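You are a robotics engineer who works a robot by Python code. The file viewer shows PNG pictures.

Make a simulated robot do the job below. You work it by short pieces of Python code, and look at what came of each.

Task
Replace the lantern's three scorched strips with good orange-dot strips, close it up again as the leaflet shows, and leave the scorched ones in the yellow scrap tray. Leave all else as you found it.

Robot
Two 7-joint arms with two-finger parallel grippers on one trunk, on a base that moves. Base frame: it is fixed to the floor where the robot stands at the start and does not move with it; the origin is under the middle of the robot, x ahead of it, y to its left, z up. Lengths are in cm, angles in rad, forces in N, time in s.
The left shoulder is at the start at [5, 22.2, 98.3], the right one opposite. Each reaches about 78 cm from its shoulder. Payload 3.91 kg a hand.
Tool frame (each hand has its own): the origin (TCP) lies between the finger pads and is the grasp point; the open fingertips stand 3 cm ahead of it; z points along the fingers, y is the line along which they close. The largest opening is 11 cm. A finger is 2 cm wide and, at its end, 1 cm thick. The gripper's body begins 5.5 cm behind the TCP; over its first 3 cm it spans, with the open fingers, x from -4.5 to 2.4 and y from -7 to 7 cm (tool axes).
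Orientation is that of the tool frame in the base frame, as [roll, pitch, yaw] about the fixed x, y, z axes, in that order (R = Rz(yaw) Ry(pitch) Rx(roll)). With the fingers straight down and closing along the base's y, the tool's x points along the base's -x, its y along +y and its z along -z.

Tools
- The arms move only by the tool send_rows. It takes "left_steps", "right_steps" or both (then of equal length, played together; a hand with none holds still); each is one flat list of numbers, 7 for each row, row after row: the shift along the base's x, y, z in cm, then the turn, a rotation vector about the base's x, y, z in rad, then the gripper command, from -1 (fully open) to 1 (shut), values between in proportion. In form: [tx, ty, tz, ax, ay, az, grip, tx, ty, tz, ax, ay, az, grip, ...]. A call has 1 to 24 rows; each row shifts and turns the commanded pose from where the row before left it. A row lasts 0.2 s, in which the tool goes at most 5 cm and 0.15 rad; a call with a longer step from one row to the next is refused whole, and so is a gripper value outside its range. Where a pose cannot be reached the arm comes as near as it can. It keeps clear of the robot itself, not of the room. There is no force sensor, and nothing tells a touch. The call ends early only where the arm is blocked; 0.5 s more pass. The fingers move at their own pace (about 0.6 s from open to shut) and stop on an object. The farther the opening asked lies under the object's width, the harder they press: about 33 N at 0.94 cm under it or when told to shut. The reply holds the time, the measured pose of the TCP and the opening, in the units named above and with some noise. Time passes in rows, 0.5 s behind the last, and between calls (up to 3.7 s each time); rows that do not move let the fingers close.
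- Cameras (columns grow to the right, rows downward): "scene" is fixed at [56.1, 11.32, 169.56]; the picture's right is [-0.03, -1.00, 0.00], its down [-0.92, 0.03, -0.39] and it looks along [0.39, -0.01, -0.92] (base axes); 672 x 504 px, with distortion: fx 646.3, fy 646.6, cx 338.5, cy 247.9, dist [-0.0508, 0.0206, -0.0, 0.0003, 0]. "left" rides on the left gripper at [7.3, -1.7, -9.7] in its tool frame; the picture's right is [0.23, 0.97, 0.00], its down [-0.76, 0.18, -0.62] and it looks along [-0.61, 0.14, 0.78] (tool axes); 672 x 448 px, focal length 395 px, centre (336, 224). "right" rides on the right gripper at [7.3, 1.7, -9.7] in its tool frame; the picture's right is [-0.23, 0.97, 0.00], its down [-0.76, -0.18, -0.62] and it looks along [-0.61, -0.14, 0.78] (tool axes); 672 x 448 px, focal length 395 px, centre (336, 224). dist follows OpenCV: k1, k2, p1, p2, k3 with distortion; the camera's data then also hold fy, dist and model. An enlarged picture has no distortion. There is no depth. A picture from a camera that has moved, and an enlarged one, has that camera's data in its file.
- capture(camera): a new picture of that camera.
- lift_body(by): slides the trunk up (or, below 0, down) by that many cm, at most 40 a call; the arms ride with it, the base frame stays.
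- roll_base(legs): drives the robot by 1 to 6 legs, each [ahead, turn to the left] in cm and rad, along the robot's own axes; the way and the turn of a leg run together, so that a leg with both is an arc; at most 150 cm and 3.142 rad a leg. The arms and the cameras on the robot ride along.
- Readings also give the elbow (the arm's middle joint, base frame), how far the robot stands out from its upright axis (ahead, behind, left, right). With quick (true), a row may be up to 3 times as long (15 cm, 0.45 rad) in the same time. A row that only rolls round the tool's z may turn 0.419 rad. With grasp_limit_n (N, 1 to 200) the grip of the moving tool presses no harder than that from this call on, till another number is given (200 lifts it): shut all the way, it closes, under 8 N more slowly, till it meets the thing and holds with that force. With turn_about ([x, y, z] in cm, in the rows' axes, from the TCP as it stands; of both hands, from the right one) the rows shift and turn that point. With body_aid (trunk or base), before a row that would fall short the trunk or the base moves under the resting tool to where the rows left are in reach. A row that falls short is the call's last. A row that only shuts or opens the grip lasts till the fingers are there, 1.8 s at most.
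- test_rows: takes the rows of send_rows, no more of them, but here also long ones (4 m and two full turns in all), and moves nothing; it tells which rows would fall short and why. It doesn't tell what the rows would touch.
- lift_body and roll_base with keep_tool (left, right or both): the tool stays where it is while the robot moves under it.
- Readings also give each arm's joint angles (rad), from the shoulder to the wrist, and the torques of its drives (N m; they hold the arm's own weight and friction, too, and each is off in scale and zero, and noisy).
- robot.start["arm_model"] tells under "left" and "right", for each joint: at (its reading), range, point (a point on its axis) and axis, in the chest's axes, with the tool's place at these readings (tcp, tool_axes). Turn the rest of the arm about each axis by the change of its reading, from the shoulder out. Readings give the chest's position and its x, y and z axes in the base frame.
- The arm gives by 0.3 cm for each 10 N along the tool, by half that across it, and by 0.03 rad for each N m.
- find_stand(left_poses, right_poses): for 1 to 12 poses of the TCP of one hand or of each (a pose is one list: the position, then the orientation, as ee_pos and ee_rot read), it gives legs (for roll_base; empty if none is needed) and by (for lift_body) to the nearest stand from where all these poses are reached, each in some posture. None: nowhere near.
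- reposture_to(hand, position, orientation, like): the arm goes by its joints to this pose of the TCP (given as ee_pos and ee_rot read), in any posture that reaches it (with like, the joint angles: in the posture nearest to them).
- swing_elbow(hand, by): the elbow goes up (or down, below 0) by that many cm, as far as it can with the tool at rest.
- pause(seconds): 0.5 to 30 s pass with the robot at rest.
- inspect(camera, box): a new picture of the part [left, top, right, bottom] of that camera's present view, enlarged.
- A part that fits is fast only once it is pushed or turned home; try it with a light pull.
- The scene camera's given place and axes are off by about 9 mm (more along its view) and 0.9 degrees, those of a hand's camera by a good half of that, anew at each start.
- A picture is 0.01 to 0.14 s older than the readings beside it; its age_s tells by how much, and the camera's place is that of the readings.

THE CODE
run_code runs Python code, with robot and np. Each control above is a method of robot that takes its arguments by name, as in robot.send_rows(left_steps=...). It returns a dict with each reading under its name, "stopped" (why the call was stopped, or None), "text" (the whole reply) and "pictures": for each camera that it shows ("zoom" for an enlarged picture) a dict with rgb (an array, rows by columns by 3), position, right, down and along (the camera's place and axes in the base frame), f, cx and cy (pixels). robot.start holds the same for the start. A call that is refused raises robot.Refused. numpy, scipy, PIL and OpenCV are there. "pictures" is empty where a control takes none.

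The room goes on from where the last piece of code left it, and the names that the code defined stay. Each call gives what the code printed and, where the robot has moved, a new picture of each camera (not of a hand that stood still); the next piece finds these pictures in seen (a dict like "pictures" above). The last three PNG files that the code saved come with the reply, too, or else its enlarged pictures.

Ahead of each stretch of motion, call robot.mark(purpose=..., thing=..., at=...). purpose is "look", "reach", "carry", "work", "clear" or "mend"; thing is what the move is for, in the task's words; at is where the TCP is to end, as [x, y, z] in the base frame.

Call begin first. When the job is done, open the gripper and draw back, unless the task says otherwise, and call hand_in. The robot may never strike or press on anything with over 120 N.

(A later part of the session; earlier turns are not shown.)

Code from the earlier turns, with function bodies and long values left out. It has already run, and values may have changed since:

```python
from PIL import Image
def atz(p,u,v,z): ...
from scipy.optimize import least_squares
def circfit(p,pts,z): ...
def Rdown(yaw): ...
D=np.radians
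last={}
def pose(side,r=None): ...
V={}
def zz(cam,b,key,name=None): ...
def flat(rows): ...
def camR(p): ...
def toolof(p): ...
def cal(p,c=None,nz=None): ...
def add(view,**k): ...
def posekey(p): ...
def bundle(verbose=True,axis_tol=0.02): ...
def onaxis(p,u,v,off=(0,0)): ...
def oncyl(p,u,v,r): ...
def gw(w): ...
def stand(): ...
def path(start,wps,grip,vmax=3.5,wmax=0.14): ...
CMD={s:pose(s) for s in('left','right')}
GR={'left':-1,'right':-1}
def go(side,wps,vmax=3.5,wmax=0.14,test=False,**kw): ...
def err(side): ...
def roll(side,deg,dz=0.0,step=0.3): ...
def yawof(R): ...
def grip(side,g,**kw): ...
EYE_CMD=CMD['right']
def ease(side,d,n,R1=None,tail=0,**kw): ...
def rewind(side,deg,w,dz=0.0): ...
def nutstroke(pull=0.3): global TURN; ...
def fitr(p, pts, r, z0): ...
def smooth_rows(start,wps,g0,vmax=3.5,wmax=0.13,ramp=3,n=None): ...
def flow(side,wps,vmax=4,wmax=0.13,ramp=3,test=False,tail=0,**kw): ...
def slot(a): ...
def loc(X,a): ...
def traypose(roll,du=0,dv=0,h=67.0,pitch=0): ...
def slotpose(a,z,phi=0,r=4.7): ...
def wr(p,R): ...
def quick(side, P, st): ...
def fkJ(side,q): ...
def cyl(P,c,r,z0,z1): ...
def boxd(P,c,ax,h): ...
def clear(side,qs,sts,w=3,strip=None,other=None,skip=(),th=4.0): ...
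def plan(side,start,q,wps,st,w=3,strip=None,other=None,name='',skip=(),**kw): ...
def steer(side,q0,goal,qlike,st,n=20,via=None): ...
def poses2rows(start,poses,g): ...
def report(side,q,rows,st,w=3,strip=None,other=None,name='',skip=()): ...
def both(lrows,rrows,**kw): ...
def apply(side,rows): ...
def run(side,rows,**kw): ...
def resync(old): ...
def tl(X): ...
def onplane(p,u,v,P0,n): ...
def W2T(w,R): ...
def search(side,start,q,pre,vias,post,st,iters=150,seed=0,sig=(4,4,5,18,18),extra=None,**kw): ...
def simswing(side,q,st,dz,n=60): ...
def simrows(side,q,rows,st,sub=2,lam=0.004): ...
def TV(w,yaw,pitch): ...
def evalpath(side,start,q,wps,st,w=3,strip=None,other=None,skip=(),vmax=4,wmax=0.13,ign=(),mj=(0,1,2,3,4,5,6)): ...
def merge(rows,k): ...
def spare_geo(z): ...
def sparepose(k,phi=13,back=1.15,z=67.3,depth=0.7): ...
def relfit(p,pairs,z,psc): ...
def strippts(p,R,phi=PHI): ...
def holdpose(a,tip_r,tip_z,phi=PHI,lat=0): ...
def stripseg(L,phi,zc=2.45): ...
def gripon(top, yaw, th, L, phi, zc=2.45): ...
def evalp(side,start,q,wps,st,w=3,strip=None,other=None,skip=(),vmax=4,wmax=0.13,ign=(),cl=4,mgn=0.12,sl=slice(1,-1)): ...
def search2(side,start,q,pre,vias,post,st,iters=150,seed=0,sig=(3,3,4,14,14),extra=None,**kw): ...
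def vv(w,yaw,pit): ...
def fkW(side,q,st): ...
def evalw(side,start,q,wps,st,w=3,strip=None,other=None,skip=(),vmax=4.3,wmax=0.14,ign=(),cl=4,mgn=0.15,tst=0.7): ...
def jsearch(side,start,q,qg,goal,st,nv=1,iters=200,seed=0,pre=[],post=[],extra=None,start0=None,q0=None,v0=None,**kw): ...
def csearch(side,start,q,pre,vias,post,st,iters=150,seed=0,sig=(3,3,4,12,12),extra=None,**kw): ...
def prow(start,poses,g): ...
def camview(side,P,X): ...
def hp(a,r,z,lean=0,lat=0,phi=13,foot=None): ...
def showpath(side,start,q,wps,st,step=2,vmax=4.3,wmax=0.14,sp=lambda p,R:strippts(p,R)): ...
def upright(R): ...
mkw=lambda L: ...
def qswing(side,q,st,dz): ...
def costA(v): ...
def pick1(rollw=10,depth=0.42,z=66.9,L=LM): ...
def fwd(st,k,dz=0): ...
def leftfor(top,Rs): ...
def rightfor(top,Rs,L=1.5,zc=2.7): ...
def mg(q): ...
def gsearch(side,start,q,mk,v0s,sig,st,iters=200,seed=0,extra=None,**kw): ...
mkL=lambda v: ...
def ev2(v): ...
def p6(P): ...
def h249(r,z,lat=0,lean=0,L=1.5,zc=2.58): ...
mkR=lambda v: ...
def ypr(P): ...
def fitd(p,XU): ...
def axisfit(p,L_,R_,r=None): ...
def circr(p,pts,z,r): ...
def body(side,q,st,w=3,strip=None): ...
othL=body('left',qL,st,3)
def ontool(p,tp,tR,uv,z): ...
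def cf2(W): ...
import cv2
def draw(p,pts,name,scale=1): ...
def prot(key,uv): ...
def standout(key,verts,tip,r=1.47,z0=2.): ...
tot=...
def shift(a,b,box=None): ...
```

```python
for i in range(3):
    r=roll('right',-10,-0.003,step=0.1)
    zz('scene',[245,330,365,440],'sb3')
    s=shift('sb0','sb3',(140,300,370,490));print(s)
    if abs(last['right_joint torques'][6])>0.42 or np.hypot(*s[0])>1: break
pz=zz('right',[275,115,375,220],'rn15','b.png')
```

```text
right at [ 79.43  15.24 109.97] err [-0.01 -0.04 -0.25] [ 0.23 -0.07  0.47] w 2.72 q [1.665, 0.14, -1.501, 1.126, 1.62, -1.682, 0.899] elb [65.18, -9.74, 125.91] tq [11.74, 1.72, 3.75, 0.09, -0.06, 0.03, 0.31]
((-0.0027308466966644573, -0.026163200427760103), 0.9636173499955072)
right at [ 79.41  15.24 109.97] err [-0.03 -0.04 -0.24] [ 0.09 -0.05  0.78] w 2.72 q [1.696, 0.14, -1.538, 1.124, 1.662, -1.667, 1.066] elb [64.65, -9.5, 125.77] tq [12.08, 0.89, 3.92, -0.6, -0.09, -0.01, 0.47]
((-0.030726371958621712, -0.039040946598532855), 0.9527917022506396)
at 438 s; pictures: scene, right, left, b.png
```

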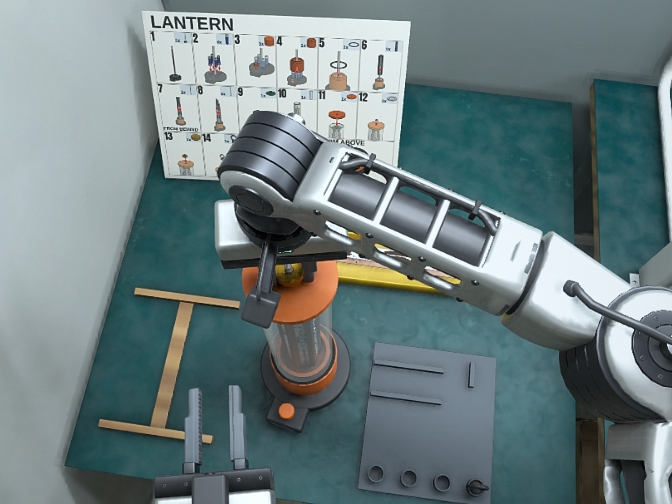

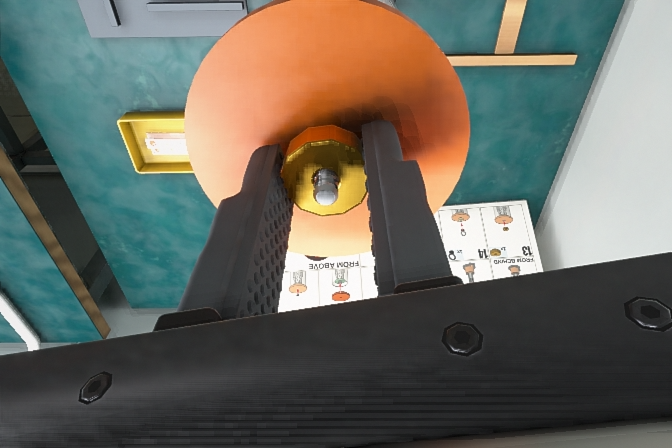

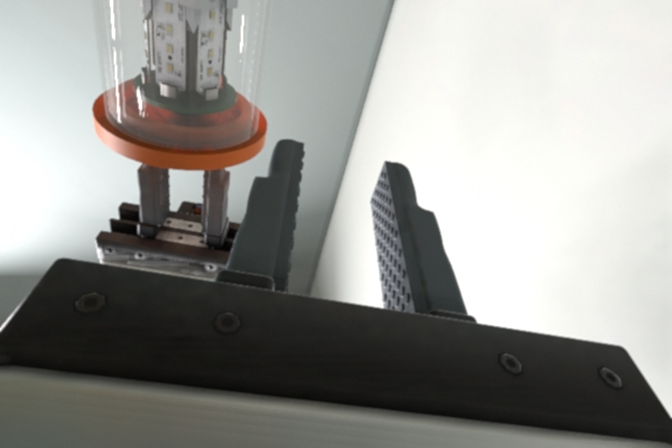

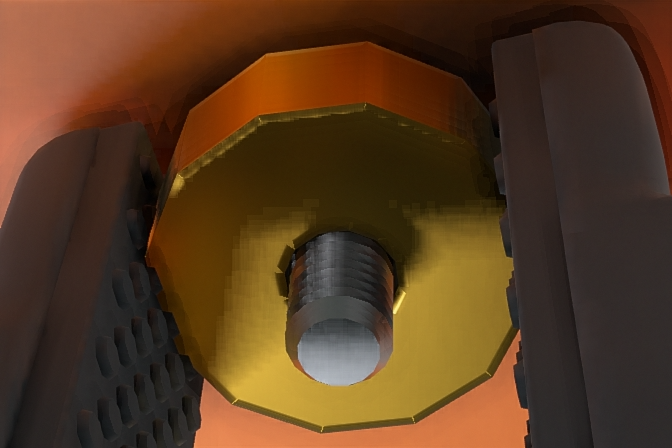

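```python
standout('rn15',[(366,103),(258,118),(177,175),(146,260),(232,404),(322,432),(413,424),(492,375)],(339,352))
r=roll('right',-8,0,step=0.08)
zz('scene',[245,330,365,440],'sb3');print(shift('sb0','sb3',(140,300,370,490)))
pz=zz('right',[275,115,375,220],'rn16','b.png')
```

```text
rn15 centre [-0.03  -0.001  1.652] res 0.011 standout 0.953 [-0.002  0.008] ang [11.5 12.  12.  12.5 11.9 12.2 11.4 12.4]
right at [ 79.46  15.25 109.97] err [ 0.02 -0.03 -0.24] [-0.04 -0.11  0.81] w 2.72 q [1.695, 0.138, -1.536, 1.117, 1.658, -1.67, 1.203] elb [65.05, -9.46, 126.23] tq [12.44, 1.7, 4.21, -1.22, -0.31, 0.23, 0.48]
((-0.06118922584973063, -0.03927614176370753), 0.9460637021395896)
at 438 s; pictures: scene, right, left, b.png
```

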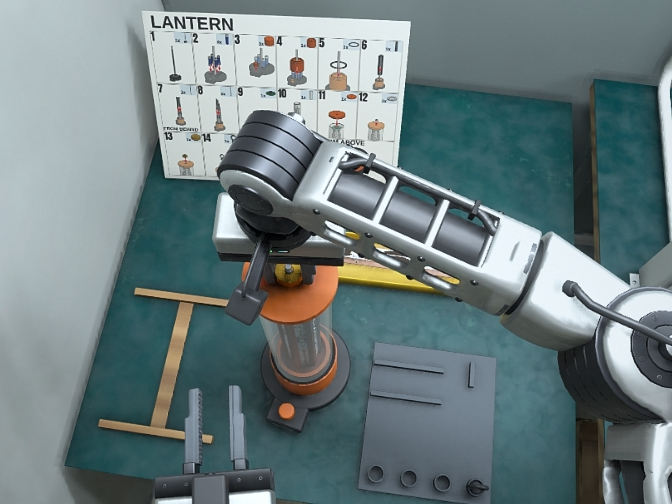

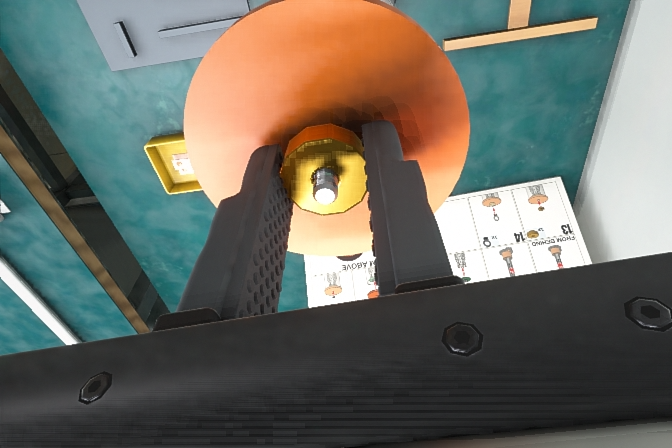

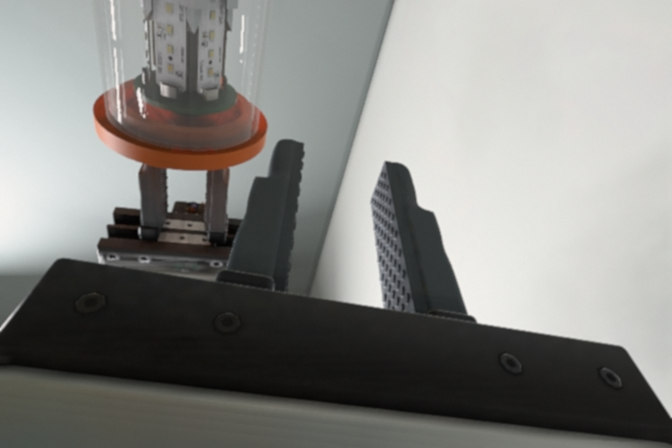

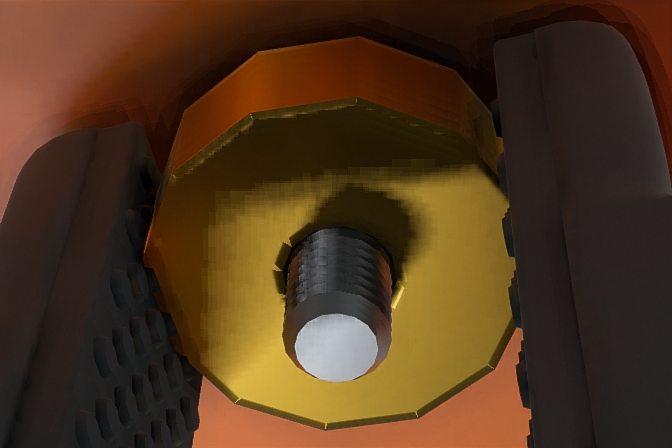

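```python
standout('rn16',[(356,98),(251,114),(172,174),(144,261),(236,402),(326,430),(417,419),(495,368)],(336.5,347.5))
```

```text
rn16 centre [0.022 0.006 1.63 ] res 0.01 standout 0.949 [ 0.001 -0.002] ang [5.9 5.6 5.6 6.3 5.5 5.8 4.9 6. ]
at 438 s; pictures: none, as the robot has not moved
```

```python
def sheet(keys,name):
    ims=[cv2.resize(np.asarray(V[k]['rgb']).astype('uint8'),(672,448)) for k in keys]
    while len(ims)%2: ims.append(np.zeros_like(ims[0]))
    Image.fromarray(np.vstack([np.hstack(ims[i:i+2]) for i in range(0,len(ims),2)])).save(name)
sheet(['L4a','L5a','L5b','L6a'],'a.png');sheet(['L6b','L7','L8','L9'],'b.png');sheet(['R10','R11','R12','Stop'],'c.png')
for k in ['R4','R10','R11','R12']:
    t,R=toolof(V[k]);print(k,t,np.degrees(np.arctan2(R[1,0],R[0,0])))
print(EYE_CMD)
```

```text
R4 [ 79.60393971  15.373055   117.66357263] -110.11028278932167
R10 [60.03619487 -9.52302995 75.01728075] 79.94994077352555
R11 [59.64252382 -9.65987862 71.61686213] 79.89651503132137
R12 [59.65886397 -9.74184901 71.7331743 ] 79.93704838450243
(array([59.54030412, -9.71602599, 71.58      ]), array([[ 0.17364818,  0.98480775,  0.        ],
       [ 0.98480775, -0.17364818,  0.        ],
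       [ 0.        ,  0.        , -1.        ]]))
at 438 s; pictures: a.png, b.png, c.png
```

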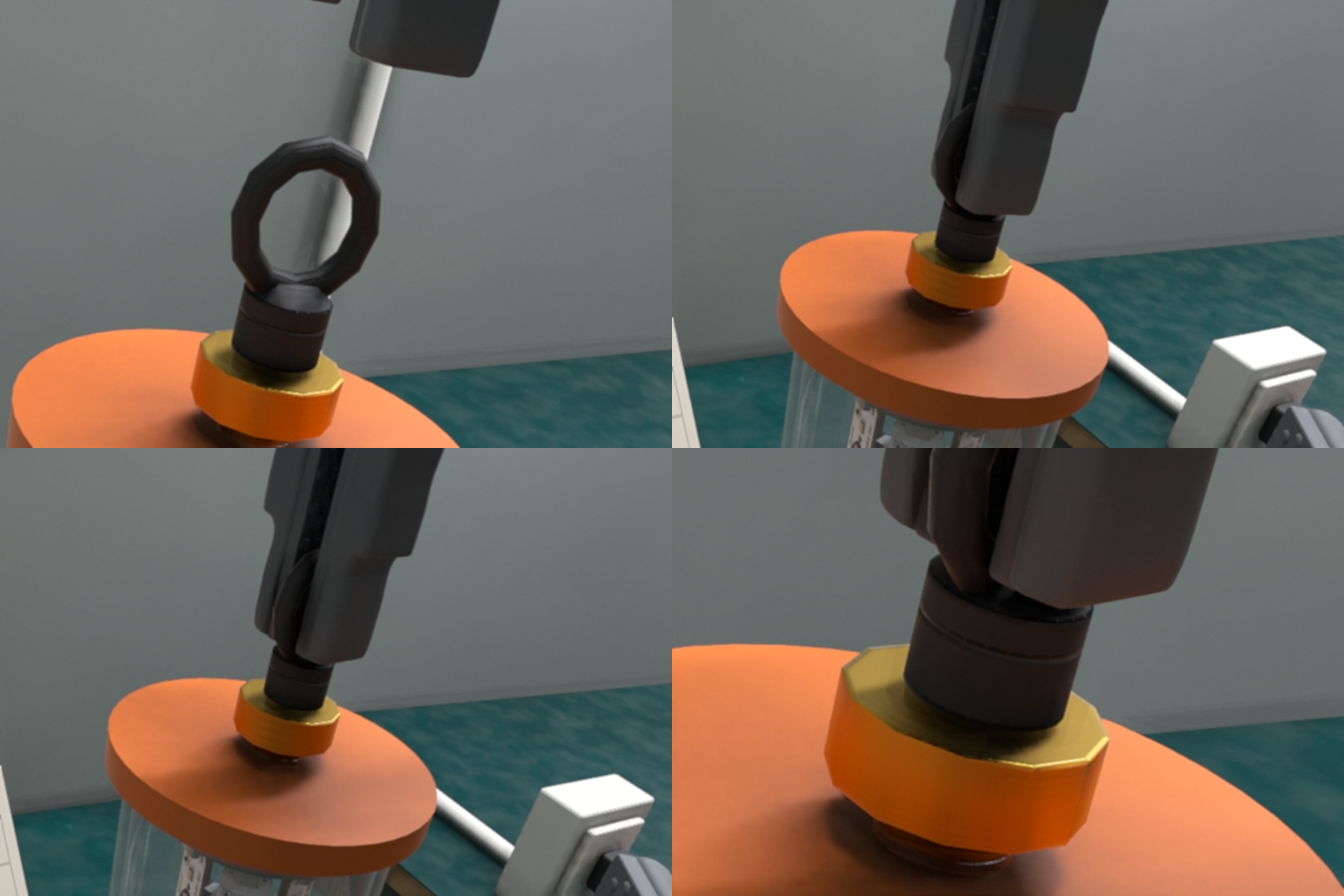

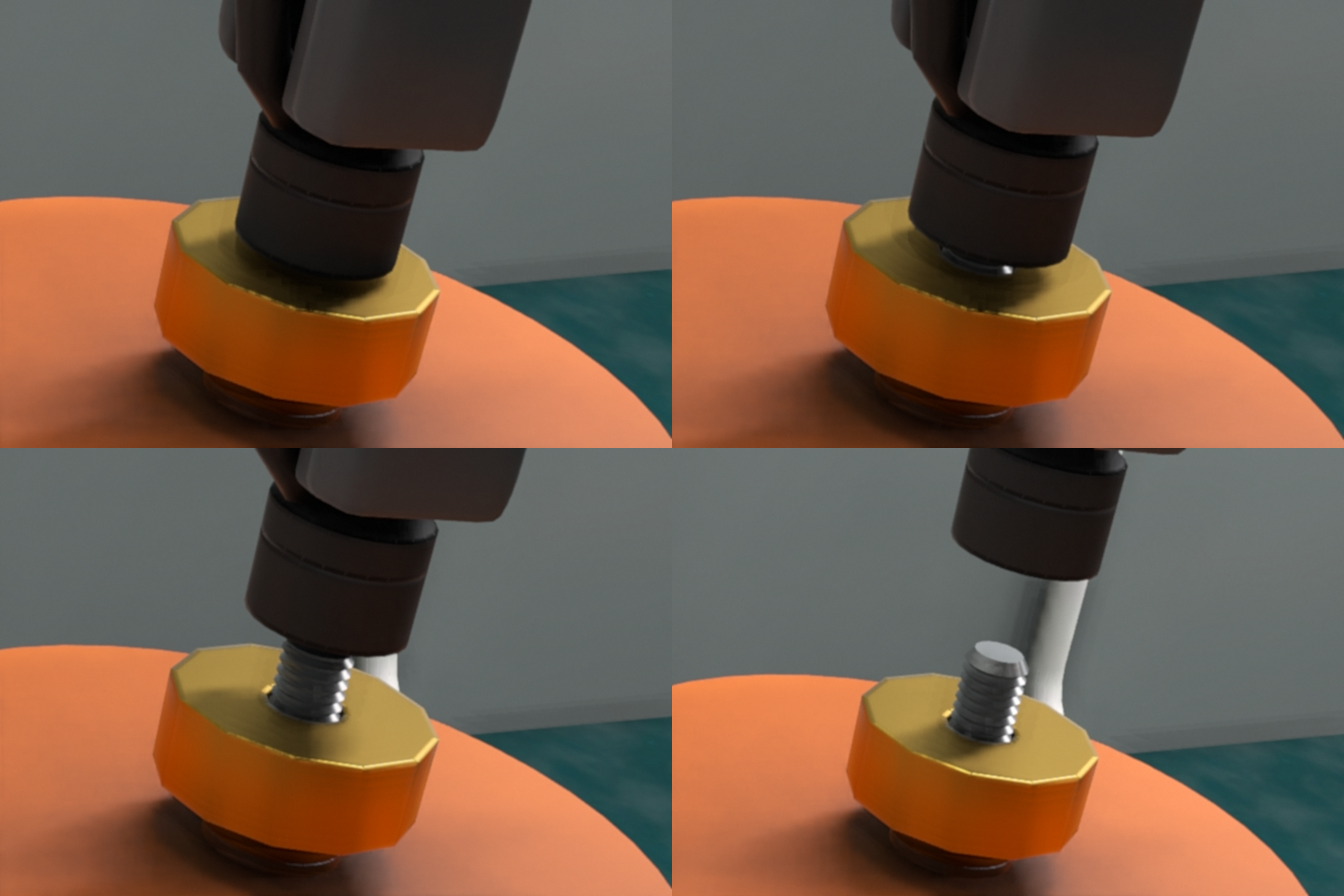

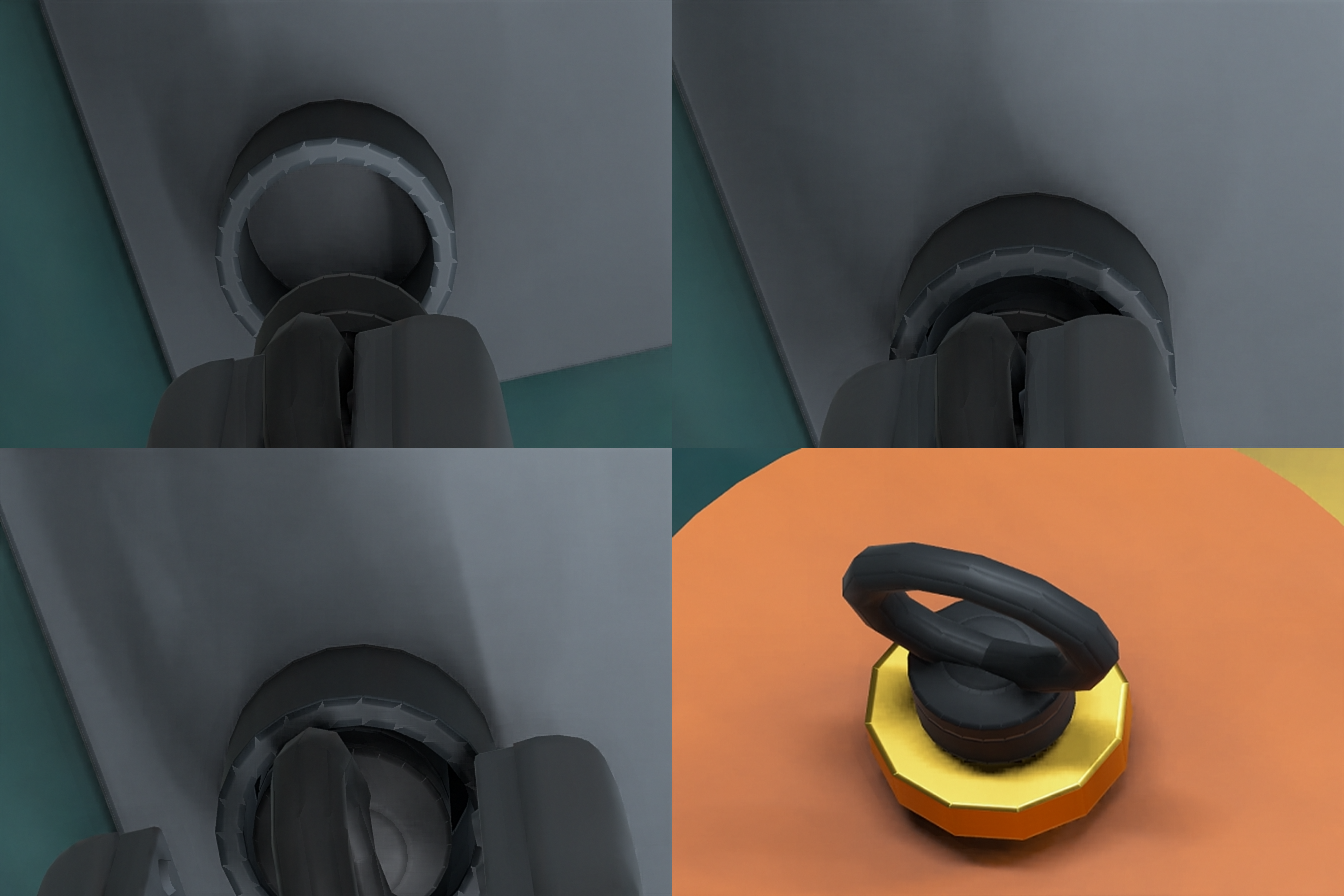

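```python
zz('scene',[160,135,260,185],'lf13','a.png')
zz('right',[440,175,600,280],'lf14')
Image.fromarray(np.asarray(V['lf14']['rgb']).astype('uint8')[::-1,::-1]).save('b.png')
sheet(['leaf','leaf2'],'c.png')
```

```text
at 438 s; pictures: a.png, b.png, c.png
```

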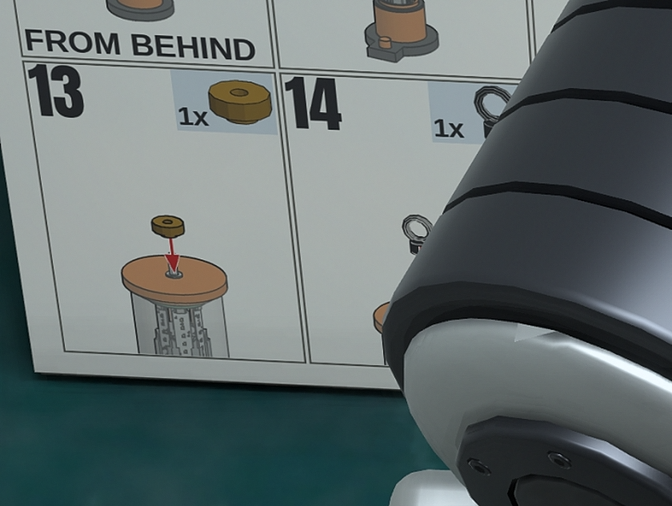

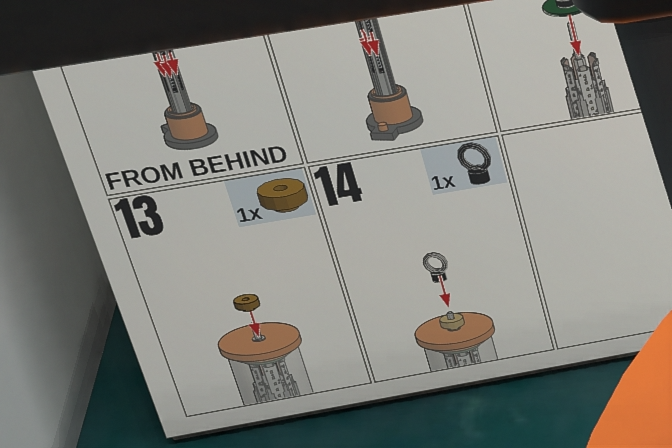

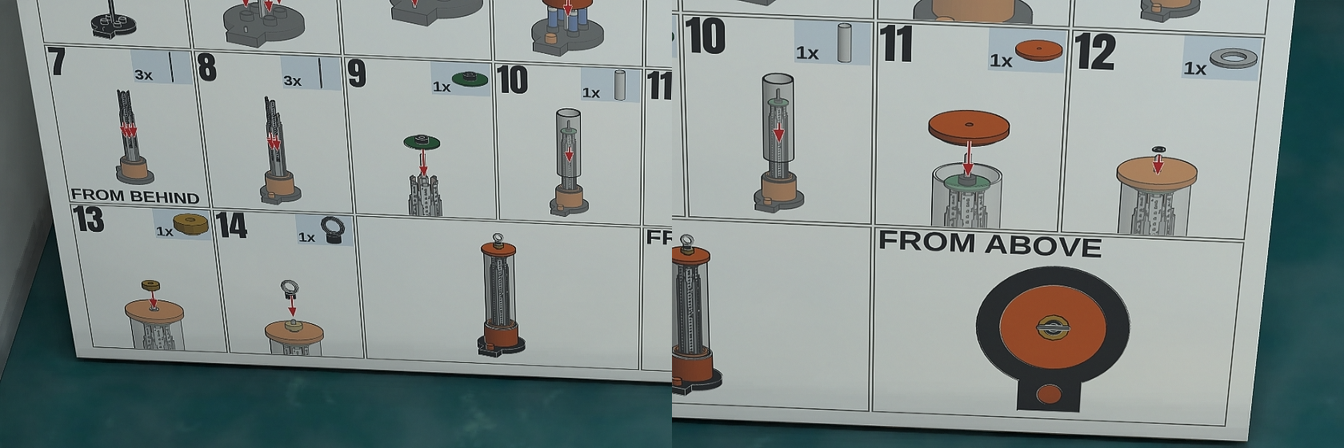

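```python
am=robot.start['arm_model']['right']
print(am if len(str(am))<2500 else str(am)[:2500])
print(CMD['right'],np.degrees(np.arctan2(CMD['right'][1][1,0],CMD['right'][1][0,0])))
```

```text
{'at': [1.13132, 0.82519, -0.90216, 2.16613, -1.63939, 2.008, -1.91532], 'range': [[-1.15192, 2.96706], [-0.40143, 2.56563], [-2.56563, 2.56563], [0.03491, 2.51327], [-2.86234, 2.86234], [-2.00713, 2.00713], [-3.00197, 3.00197]], 'point': [[5.0, -15.78, 0.0], [5.0, -22.22, 0.0], [10.48, -28.78, -2.58], [24.84, -43.02, -7.96], [29.56, -35.78, -4.18], [35.55, -19.08, 4.11], [35.55, -19.08, -1.39]], 'axis': [[0.0, -1.0, 0.0], [-0.4255, 0.0, -0.905], [0.614, -0.7346, -0.2887], [-0.0783, -0.4206, 0.9039], [0.3059, 0.8528, 0.4233], [-0.9412, 0.3378, -0.0002], [0.0001, -0.0001, -1.0]], 'slides': [False, False, False, False, False, False, False], 'tcp': [35.55, -19.08, -14.89], 'tool_axes': [[-1.0, -0.0001, -0.0001], [-0.0001, 1.0, -0.0001], [0.0001, -0.0001, -1.0]]}
(array([ 79.44 ,  15.28 , 110.213]), array([[-0.9945219 ,  0.10452846,  0.        ],
       [ 0.10452846,  0.9945219 ,  0.        ],
       [ 0.        ,  0.        , -1.        ]])) 174.00000000000003
at 438 s; pictures: none, as the robot has not moved
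```

```python
st=stand();q=np.array(last['right_joint angles'])
for deg in [-104,-115,-130]:
    n=int(np.ceil(abs(D(deg))/0.3));print(deg,robot.test_rows(right_steps=flat([[0,0,0,0,0,D(deg)/n,0]]*n))['text'])
zz('scene',[455,465,505,504],'sring','a.png')
for yaws in [(-186,-170,-135,-105,-100),(-186,-140,-60,40,80)]:
    wps=[([79.44,15.28,114],Rdown(D(yaws[0]))),([72,3,112],Rdown(D(yaws[1]))),([66,-3,100],Rdown(D((yaws[1]+yaws[2])/2))),([62,-7,90],Rdown(D(yaws[2]))),([60,-9.3,80],Rdown(D(yaws[3]))),([59.6,-9.7,76],Rdown(D(yaws[4]))),([59.6,-9.7,71.2],Rdown(D(yaws[4])))]
    plan('right',CMD['right'],q,wps,st,w=3,other=othL,vmax=4.3,wmax=0.14)
```

```text
-104 every row is in reach
-115 every row is in reach
-130 right hand would fall short: row 8 (row 8: joint 3, 7 at its end (1 is at the shoulder); short by 0.1 cm and 0.122 rad; another posture of the arm reaches the last pose; with body_aid the robot looks for a place from which the rows are in reach)
 right 22 rows; end q [ 0.98  0.86 -2.01  1.76  0.85 -0.86 -0.01] elb [ 55. -30. 110.] miss 0.0 margin 0.27 j 6 row 2 dq 0.23
    {('core', 'fing'): (1.3, 0), ('tube', 'fing'): (3.0, 0)}
 right 39 rows; end q [ 1.18  0.77 -2.3   1.76  0.88 -0.73 -2.99] elb [ 58. -28. 112.] miss 0.0 margin 0.0 j 7 row 36 dq 0.15
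    {('core', 'fing'): (1.4, 0), ('tube', 'fing'): (3.1, 0)}
at 438 s; pictures: scene, a.png
```

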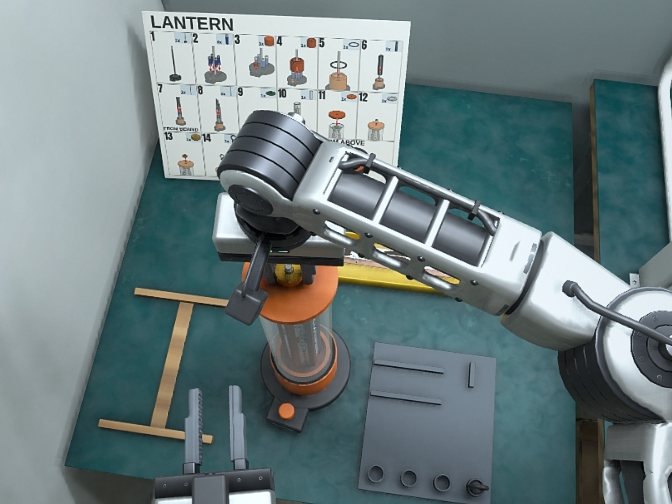

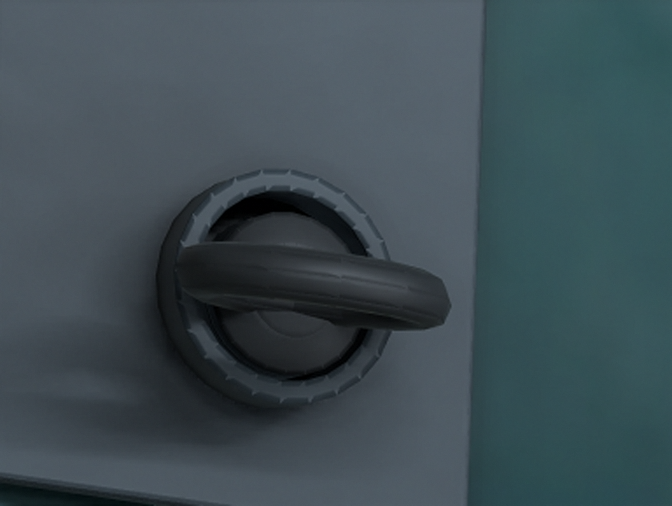

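```python
Xr=atz(cal(V['sring']),314,287,69.4);print(Xr, atz(cal(V['sring']),285,286,67.75))
Y=lambda d:Rdown(D(d))
wps=[([79.44,15.28,113.9],Y(-186),gw(4.2)),([77,11,114.6],Y(-178),gw(4.2)),([71,2.5,112],Y(-160),gw(3)),([65.5,-3.5,100],Y(-137),gw(3)),([61.5,-7.8,88],Y(-113),gw(3)),([59.8,-9.6,80],Y(-100),gw(3)),([59.7,-9.7,75.5],Y(-100),gw(3))]
plan('right',CMD['right'],q,wps,st,w=4,other=othL,vmax=4.2,wmax=0.14)
rows=flow('right',wps,vmax=4.2,wmax=0.14,test=True)
A=np.array(rows);print(np.round(CMD['right'][0]+np.cumsum(A[:,:3],0),1)[:9])
```

```text
[59.73377837 -9.65929565 69.4       ] [59.82591993 -9.67254259 67.75      ]
 right 18 rows; end q [ 1.01  0.95 -1.94  1.91  0.88 -0.97 -0.04] elb [ 54. -32. 112.] miss 0.0 margin 0.25 j 6 row 3 dq 0.23
    {('core', 'fing'): (1.8, 0), ('tube', 'fing'): (3.1, 0)}
18 every row is in reach
[[ 79.4  15.3 110.9]
 [ 79.4  15.3 113.5]
 [ 78.3  13.2 114.5]
 [ 76.    9.5 114.5]
 [ 73.7   6.1 113.7]
 [ 71.5   3.1 112.4]
 [ 69.8   1.  110.5]
 [ 68.2  -0.7 107.4]
 [ 66.8  -2.1 103.6]]
at 438 s; pictures: scene
```

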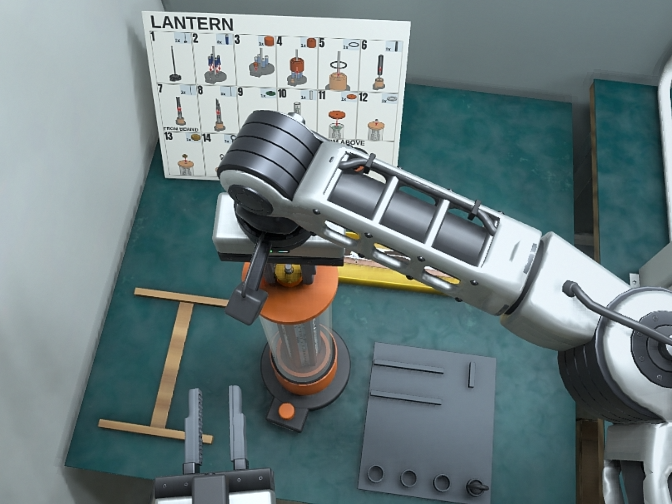

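```python
robot.mark(purpose="clear",thing="brass nut",at=[79.44,15.28,114.6])
grip('right',gw(4.2))
robot.mark(purpose="reach",thing="ring eye",at=[59.7,-9.7,71.25])
wps[0]=([79.44,15.28,114.6],Y(-186),gw(4.2));wps[1]=([77,11,115.2],Y(-178),gw(4.2))
r=flow('right',wps,vmax=4.2,wmax=0.14)
zz('right',[250,50,410,190],'re1','a.png')
zz('scene',[270,250,312,285],'snut','b.png')
zz('scene',[245,330,365,440],'sb3');print(shift('sb0','sb3',(140,300,370,490)))
```

```text
right at [ 79.63  15.22 110.11] err [ 0.19 -0.06 -0.1 ] [-0.09  0.01 -0.28] w 4.22 q [1.695, 0.136, -1.536, 1.112, 1.658, -1.67, 1.216] elb [65.05, -9.46, 126.23] tq [12.75, 0.25, 3.54, 0.03, -0.03, 0.01, 0.02]
right at [59.7  -9.65 75.33] err [ 0.    0.05 -0.17] [ 0.04  0.2  -0.44] w 3.03 q [1.009, 0.942, -1.941, 1.902, 0.881, -0.969, -0.016] elb [53.94, -31.97, 112.08] tq [6.55, 4.21, 2.62, 2.75, -0.16, 0.07, -0.01]
((0.040161870353131235, 0.012007392898709668), 0.8800035056140688)
at 443 s; pictures: scene, right, left, a.png, b.png
```

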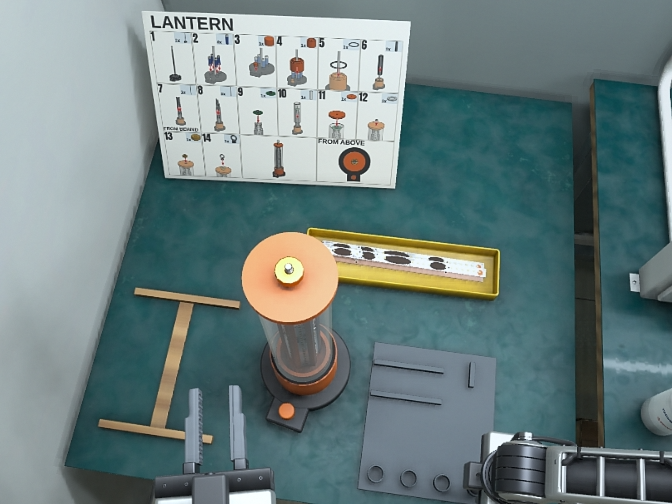

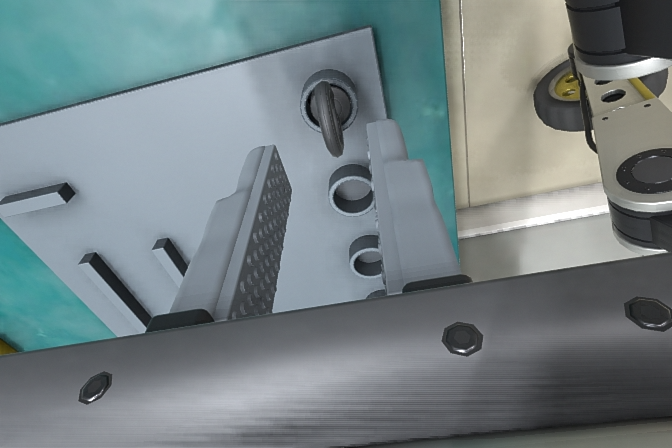

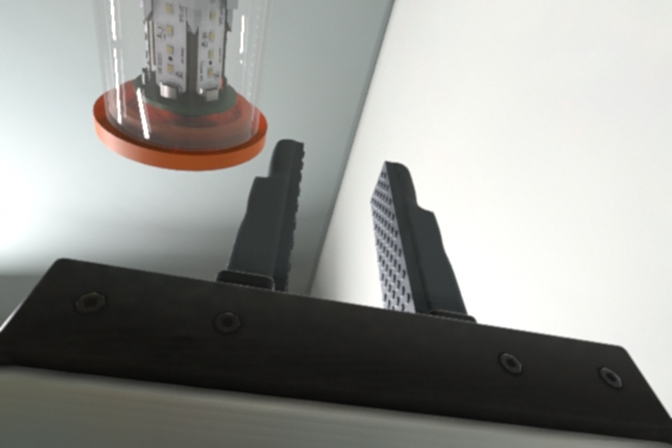

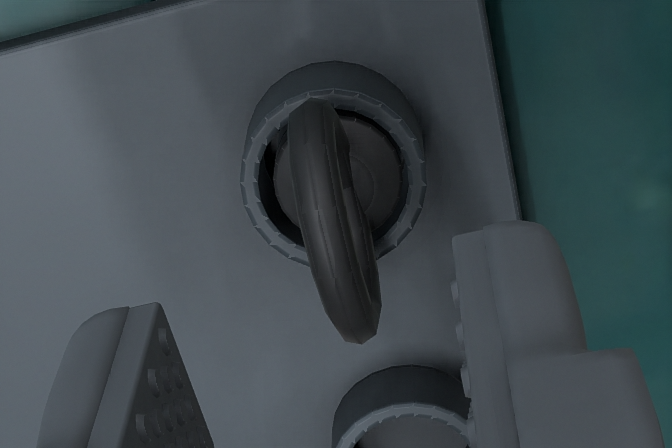

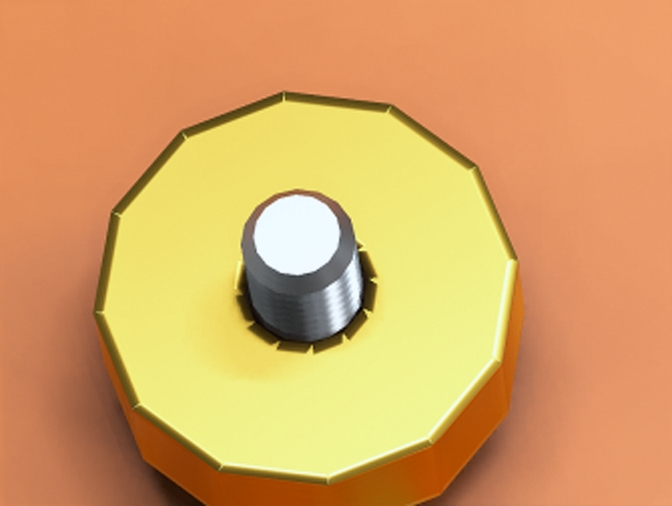

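```python
from scipy.spatial import ConvexHull
def torus(c,yaw,R0,r0,lean=0):
    a=np.arange(12)*np.pi/6+np.pi/12;b=np.linspace(0,2*np.pi,16,endpoint=False)
    e=np.array([np.cos(yaw),np.sin(yaw),0]);n=np.array([-np.sin(yaw),np.cos(yaw),0]);u=np.array([0,0,1.]);u,n=u*np.cos(lean)+n*np.sin(lean),n*np.cos(lean)-u*np.sin(lean)
    A,B=np.meshgrid(np.linspace(0,2*np.pi,48,endpoint=False),b);A=A.ravel();B=B.ravel()
    rad=np.cos(A)[:,None]*e+np.sin(A)[:,None]*u
    return c+rad*(R0+r0*np.cos(B))[:,None]+n*(r0*np.sin(B))[:,None]
def projN(p,X):
    X=X-np.array(p['position']);z=X@np.array(p['along'])
    return np.c_[p['cx']+p['f']*(X@np.array(p['right']))/z,p['cy']+p['f']*(X@np.array(p['down']))/z]
def hulld(P,pts):
    h=ConvexHull(P).equations;return (np.array(pts,float)@h[:,:2].T+h[:,2]).max(1)
# size from the first picture
p=cal(V['R4b']);t,R=toolof(V['R4b'])
nv=[(978-672,52),(1037-672,56),(1090-672,94),(1119-672,153),(1113-672,214),(880-672,142),(915-672,82),(882-672,204),(920-672,258)]
cn=circfit(p,nv,108.6);print(cn)
sil=[(940-672,160),(943-672,215),(954-672,290),(977-672,375),(1005-672,414),(1025-672,421),(1044-672,402),(1046-672,350),(1037-672,292),(1008-672,160),(990-672,124),(962-672,119)]
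f=lambda x:hulld(projN(p,torus(np.array([cn[0][0],cn[0][1],x[0]]),x[1],x[2],x[3])),sil)
s=least_squares(f,[111.3,D(70),1.25,0.28]);print(s.x,np.degrees(s.x[1]),s.fun.round(1));R0,r0=s.x[2:]
p=cal(V['re1']);t,R=toolof(V['re1']);print(t)
print('cup',circfit(p,[(241,185),(426,186),(338,89),(270,110),(402,115),(262,238),(412,232),(298,262)],67.75))
sil=[(288,122),(290,170),(297,215),(308,265),(325,312),(345,340),(362,343),(381,305),(379,270),(368,222),(349,150),(340,118),(325,99),(307,97)]
for zc in [69.2,69.4,69.6]:
    f=lambda x:hulld(projN(p,torus(np.array([x[0],x[1],zc]),x[2],R0,r0)),sil)
    s=least_squares(f,[59.7,-9.7,D(80)]);print(zc,s.x[:2].round(2),np.degrees(s.x[2]).round(1),np.abs(s.fun).max().round(1),(R.T@(np.r_[s.x[:2],zc]-t)).round(2))
```

```text
(array([79.37, 15.24,  1.44]), np.float64(0.03))
[111.4148118    1.19502763   1.2531505    0.3002043 ] 68.470039482223 [-1.9 -0.9  0.9  0.3 -2.7  2.5  0.7  1.   0.2  0.1  0.6 -0.6]
[59.712385   -9.64651793 75.63178084]
cup (array([59.75, -9.55,  1.31]), np.float64(0.02))
69.2 [59.67 -9.58] 79.8 3.1 [-0.06  0.03  6.43]
69.4 [59.63 -9.65] 79.8 2.0 [0.02 0.06 6.23]
69.6 [59.59 -9.73] 79.7 2.4 [0.1  0.08 6.03]
at 443 s; pictures: none, as the robot has not moved
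```

```python
robot.mark(purpose="reach",thing="ring eye",at=[59.63,-9.72,71.15])
GR['right']=gw(2.2)
ease('right',[-0.07,-0.02,-4.35],5)
grip('right',1)
zz('right',[260,90,390,240],'re2','a.png')
print(toolof(V['re2'])[0])
```

```text
right at [59.63 -9.87 70.99] err [ 0.   -0.15 -0.16] [ 0.04  0.2  -0.44] w 2.19 q [0.922, 0.867, -1.944, 1.751, 0.843, -0.878, -0.023] elb [53.89, -30.58, 109.4] tq [6.59, 4.31, 2.49, 3.33, -0.1, -0.02, 0.0]
right at [59.62 -9.97 71.1 ] err [-0.01 -0.25 -0.05] [ 0.04  0.2  -0.44] w 0.56 q [0.923, 0.869, -1.944, 1.754, 0.845, -0.881, -0.023] elb [53.81, -30.38, 109.53] tq [6.19, 4.28, 2.09, 2.27, -0.15, 0.12, 0.03]
[59.73348228 -9.76810841 71.2369754 ]
at 445 s; pictures: scene, right, left, a.png
```

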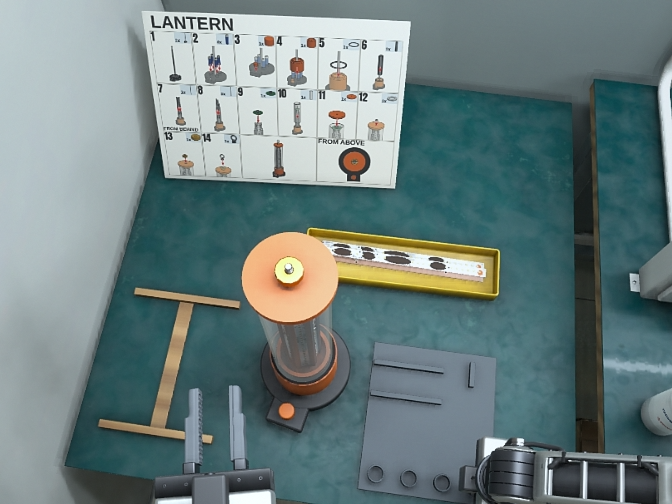

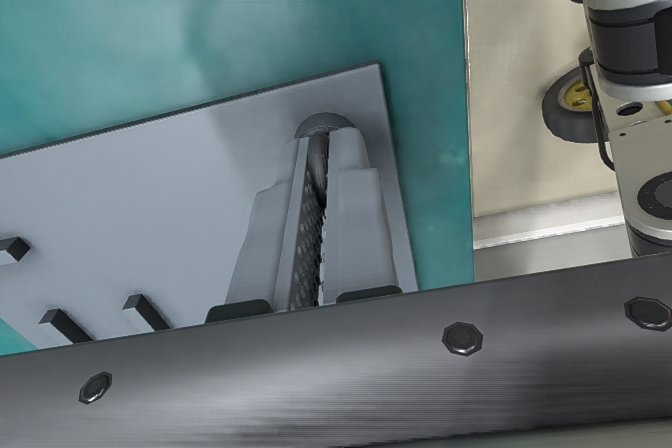

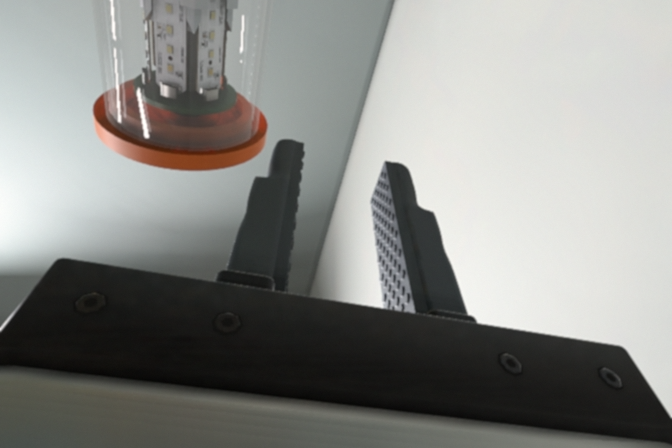

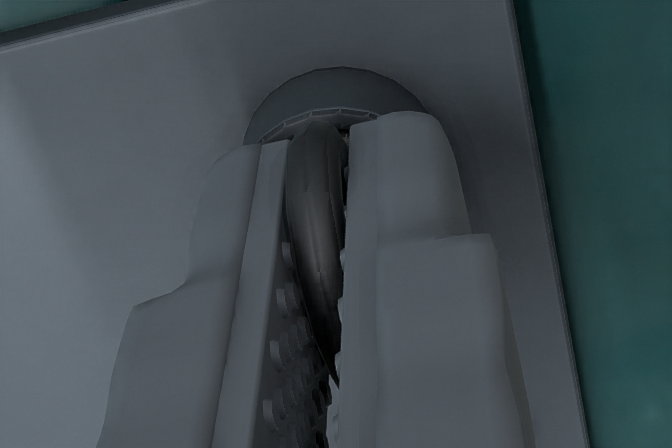

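```python
st=stand();q=np.array(last['right_joint angles']);p0=CMD['right'][0]
wps=[(p0+[0,0,3],Y(-100)),(p0+[0.3,0.3,10],Y(-100)),([66.5,-1.5,102],Y(-100)),([72.5,6,114.6],Y(-100)),([77.5,12.7,116.2],Y(-100)),([79.44,15.28,115.2],Y(-100))]
plan('right',CMD['right'],q,wps,st,w=0.6,other=othL,vmax=4.2,wmax=0.14)
rows=flow('right',wps,vmax=4.2,wmax=0.14,test=True)
A=np.array(rows);P=np.round(CMD['right'][0]+np.cumsum(A[:,:3],0),1);print(np.c_[P,np.linalg.norm(P[:,:2]-[79.4,15.3],axis=1).round(1)])
```

```text
right 18 rows; end q [ 1.78  0.11 -1.5   1.05  1.71 -1.75 -0.3 ] elb [ 64.  -9. 129.] miss 0.0 margin 0.24 j 6 row 15 dq 0.21
    {}
18 every row is in reach
[[ 59.6  -9.7  71.7  31.9]
 [ 59.6  -9.7  74.   31.9]
 [ 59.7  -9.6  77.8  31.8]
 [ 60.   -9.4  81.7  31.4]
 [ 60.6  -8.7  85.5  30.5]
 [ 61.5  -7.6  89.1  29.1]
 [ 62.8  -6.1  92.7  27.1]
 [ 64.1  -4.4  96.2  24.9]
 [ 65.6  -2.6  99.7  22.6]
 [ 66.9  -1.  103.1  20.5]
 [ 68.2   0.6 106.8  18.5]
 [ 69.7   2.4 110.5  16.1]
 [ 71.3   4.4 113.4  13.6]
 [ 73.1   6.8 115.   10.6]
 [ 75.5  10.  115.9   6.6]
 [ 77.8  13.1 116.2   2.7]
 [ 79.1  14.9 115.4   0.5]
 [ 79.4  15.3 115.2   0. ]]
at 445 s; pictures: scene
```

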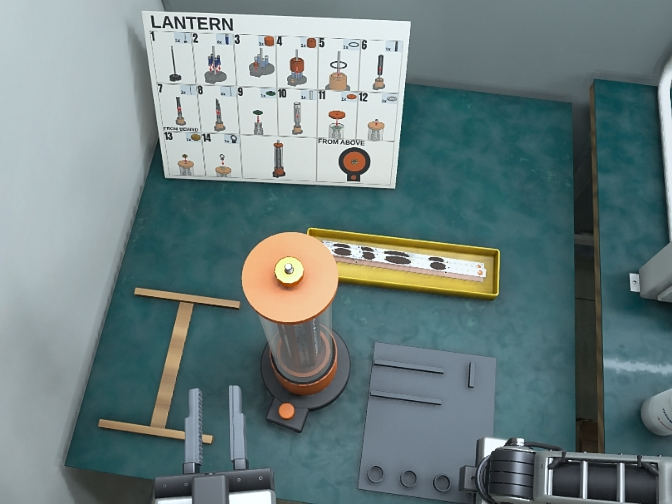

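```python
robot.mark(purpose="carry",thing="ring eye",at=[79.44,15.28,115.2])
r=flow('right',wps,vmax=4.2,wmax=0.14)
zz('right',[265,60,385,180],'re3','a.png');zz('left',[130,140,250,220],'le3','b.png');zz('scene',[255,225,325,290],'se3','c.png')
print(toolof(V['re3'])[0])
```

```text
right at [ 79.41  15.2  115.  ] err [-0.03 -0.08 -0.2 ] [ 0.02  0.09 -0.44] w 0.57 q [1.766, 0.113, -1.485, 1.054, 1.691, -1.759, -0.304] elb [64.7, -8.78, 128.26] tq [12.17, 1.86, 3.97, 0.03, -0.09, 0.12, 0.05]
[ 79.35847581  15.23241393 115.29902381]
at 449 s; pictures: scene, right, left, a.png, b.png, c.png
```

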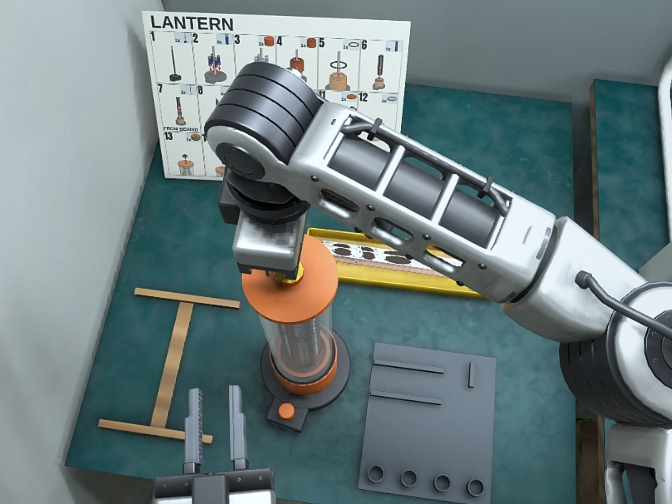

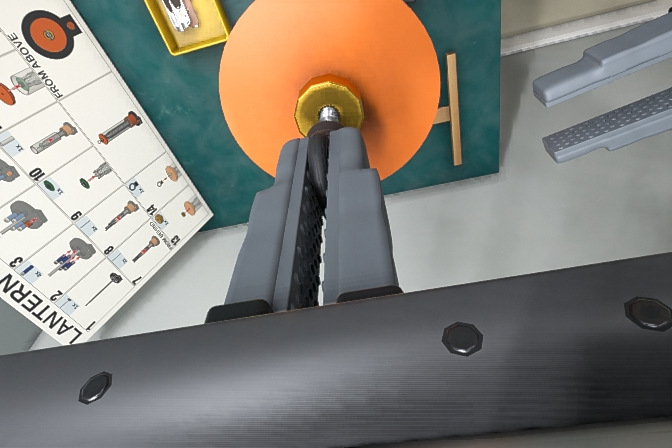

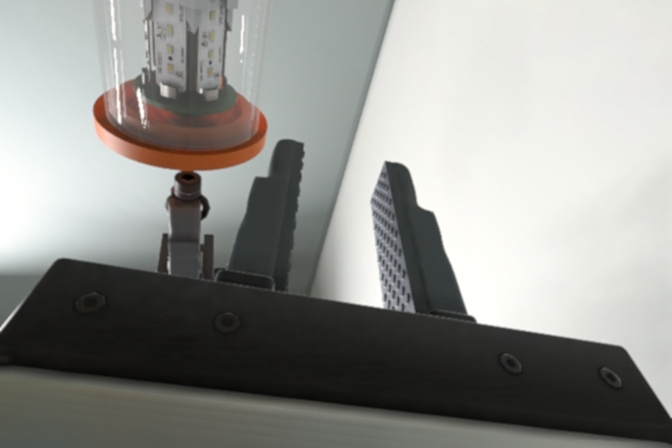

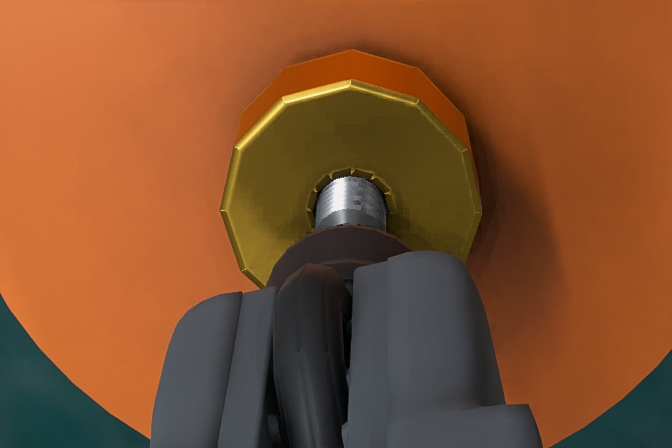

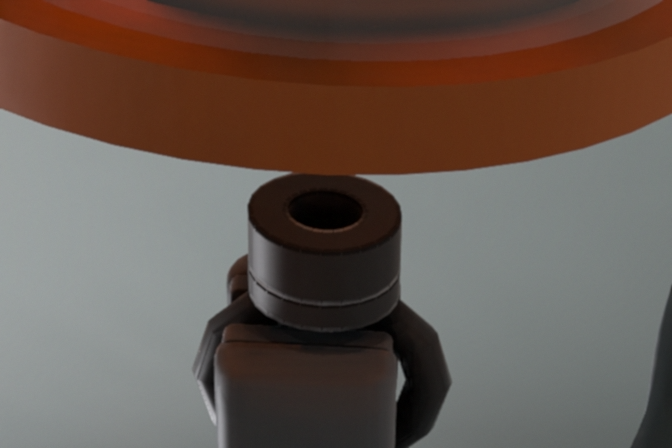

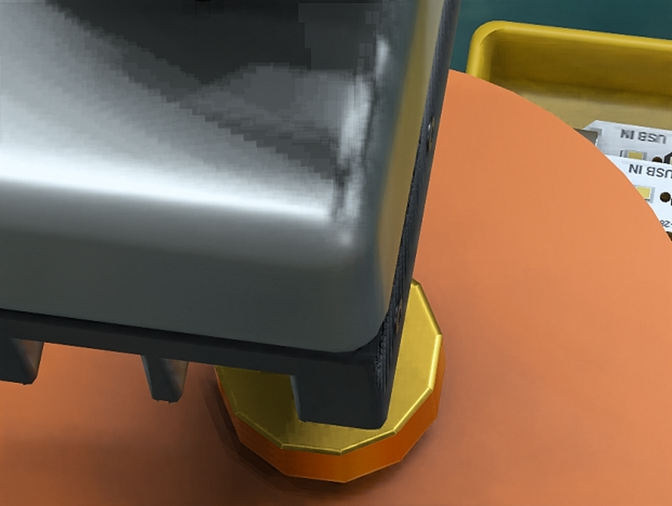

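```python
standout('re3',[(352,80),(284,97),(235,148),(221,211),(242,271),(419,98),(469,150),(481,212)],(350,240),z0=6.6)
p=cal(V['re3']);t,R=toolof(V['re3'])
zz('right',[300,105,350,145],'re3b','a.png')
pl=cal(V['le3'])
for z in [110.5,110.6,110.7,110.8]:
    print(z,atz(pl,325.5,210,z).round(2),np.linalg.norm(atz(pl,248,210,z)-atz(pl,402,213,z)).round(2))
# foot in the first pictures
p4=cal(V['R4b']);print(circfit(p4,[(1000-672,107),(1035-672,112),(1065-672,138),(960-672,118),(930-672,150)],108.62))
```

```text
re3 centre [-0.013  0.001  6.636] res 0.01 standout 0.766 [ 0.    -0.002] ang [5.1 4.9 6.3 6.1 5.8 5.9 4.6 5.6]
110.5 [ 79.47  15.41 110.5 ] 1.77
110.6 [ 79.62  15.38 110.6 ] 1.79
110.7 [ 79.76  15.34 110.7 ] 1.8
110.8 [ 79.91  15.31 110.8 ] 1.81
(array([79.41, 15.37,  0.96]), np.float64(0.02))
at 449 s; pictures: a.png
```

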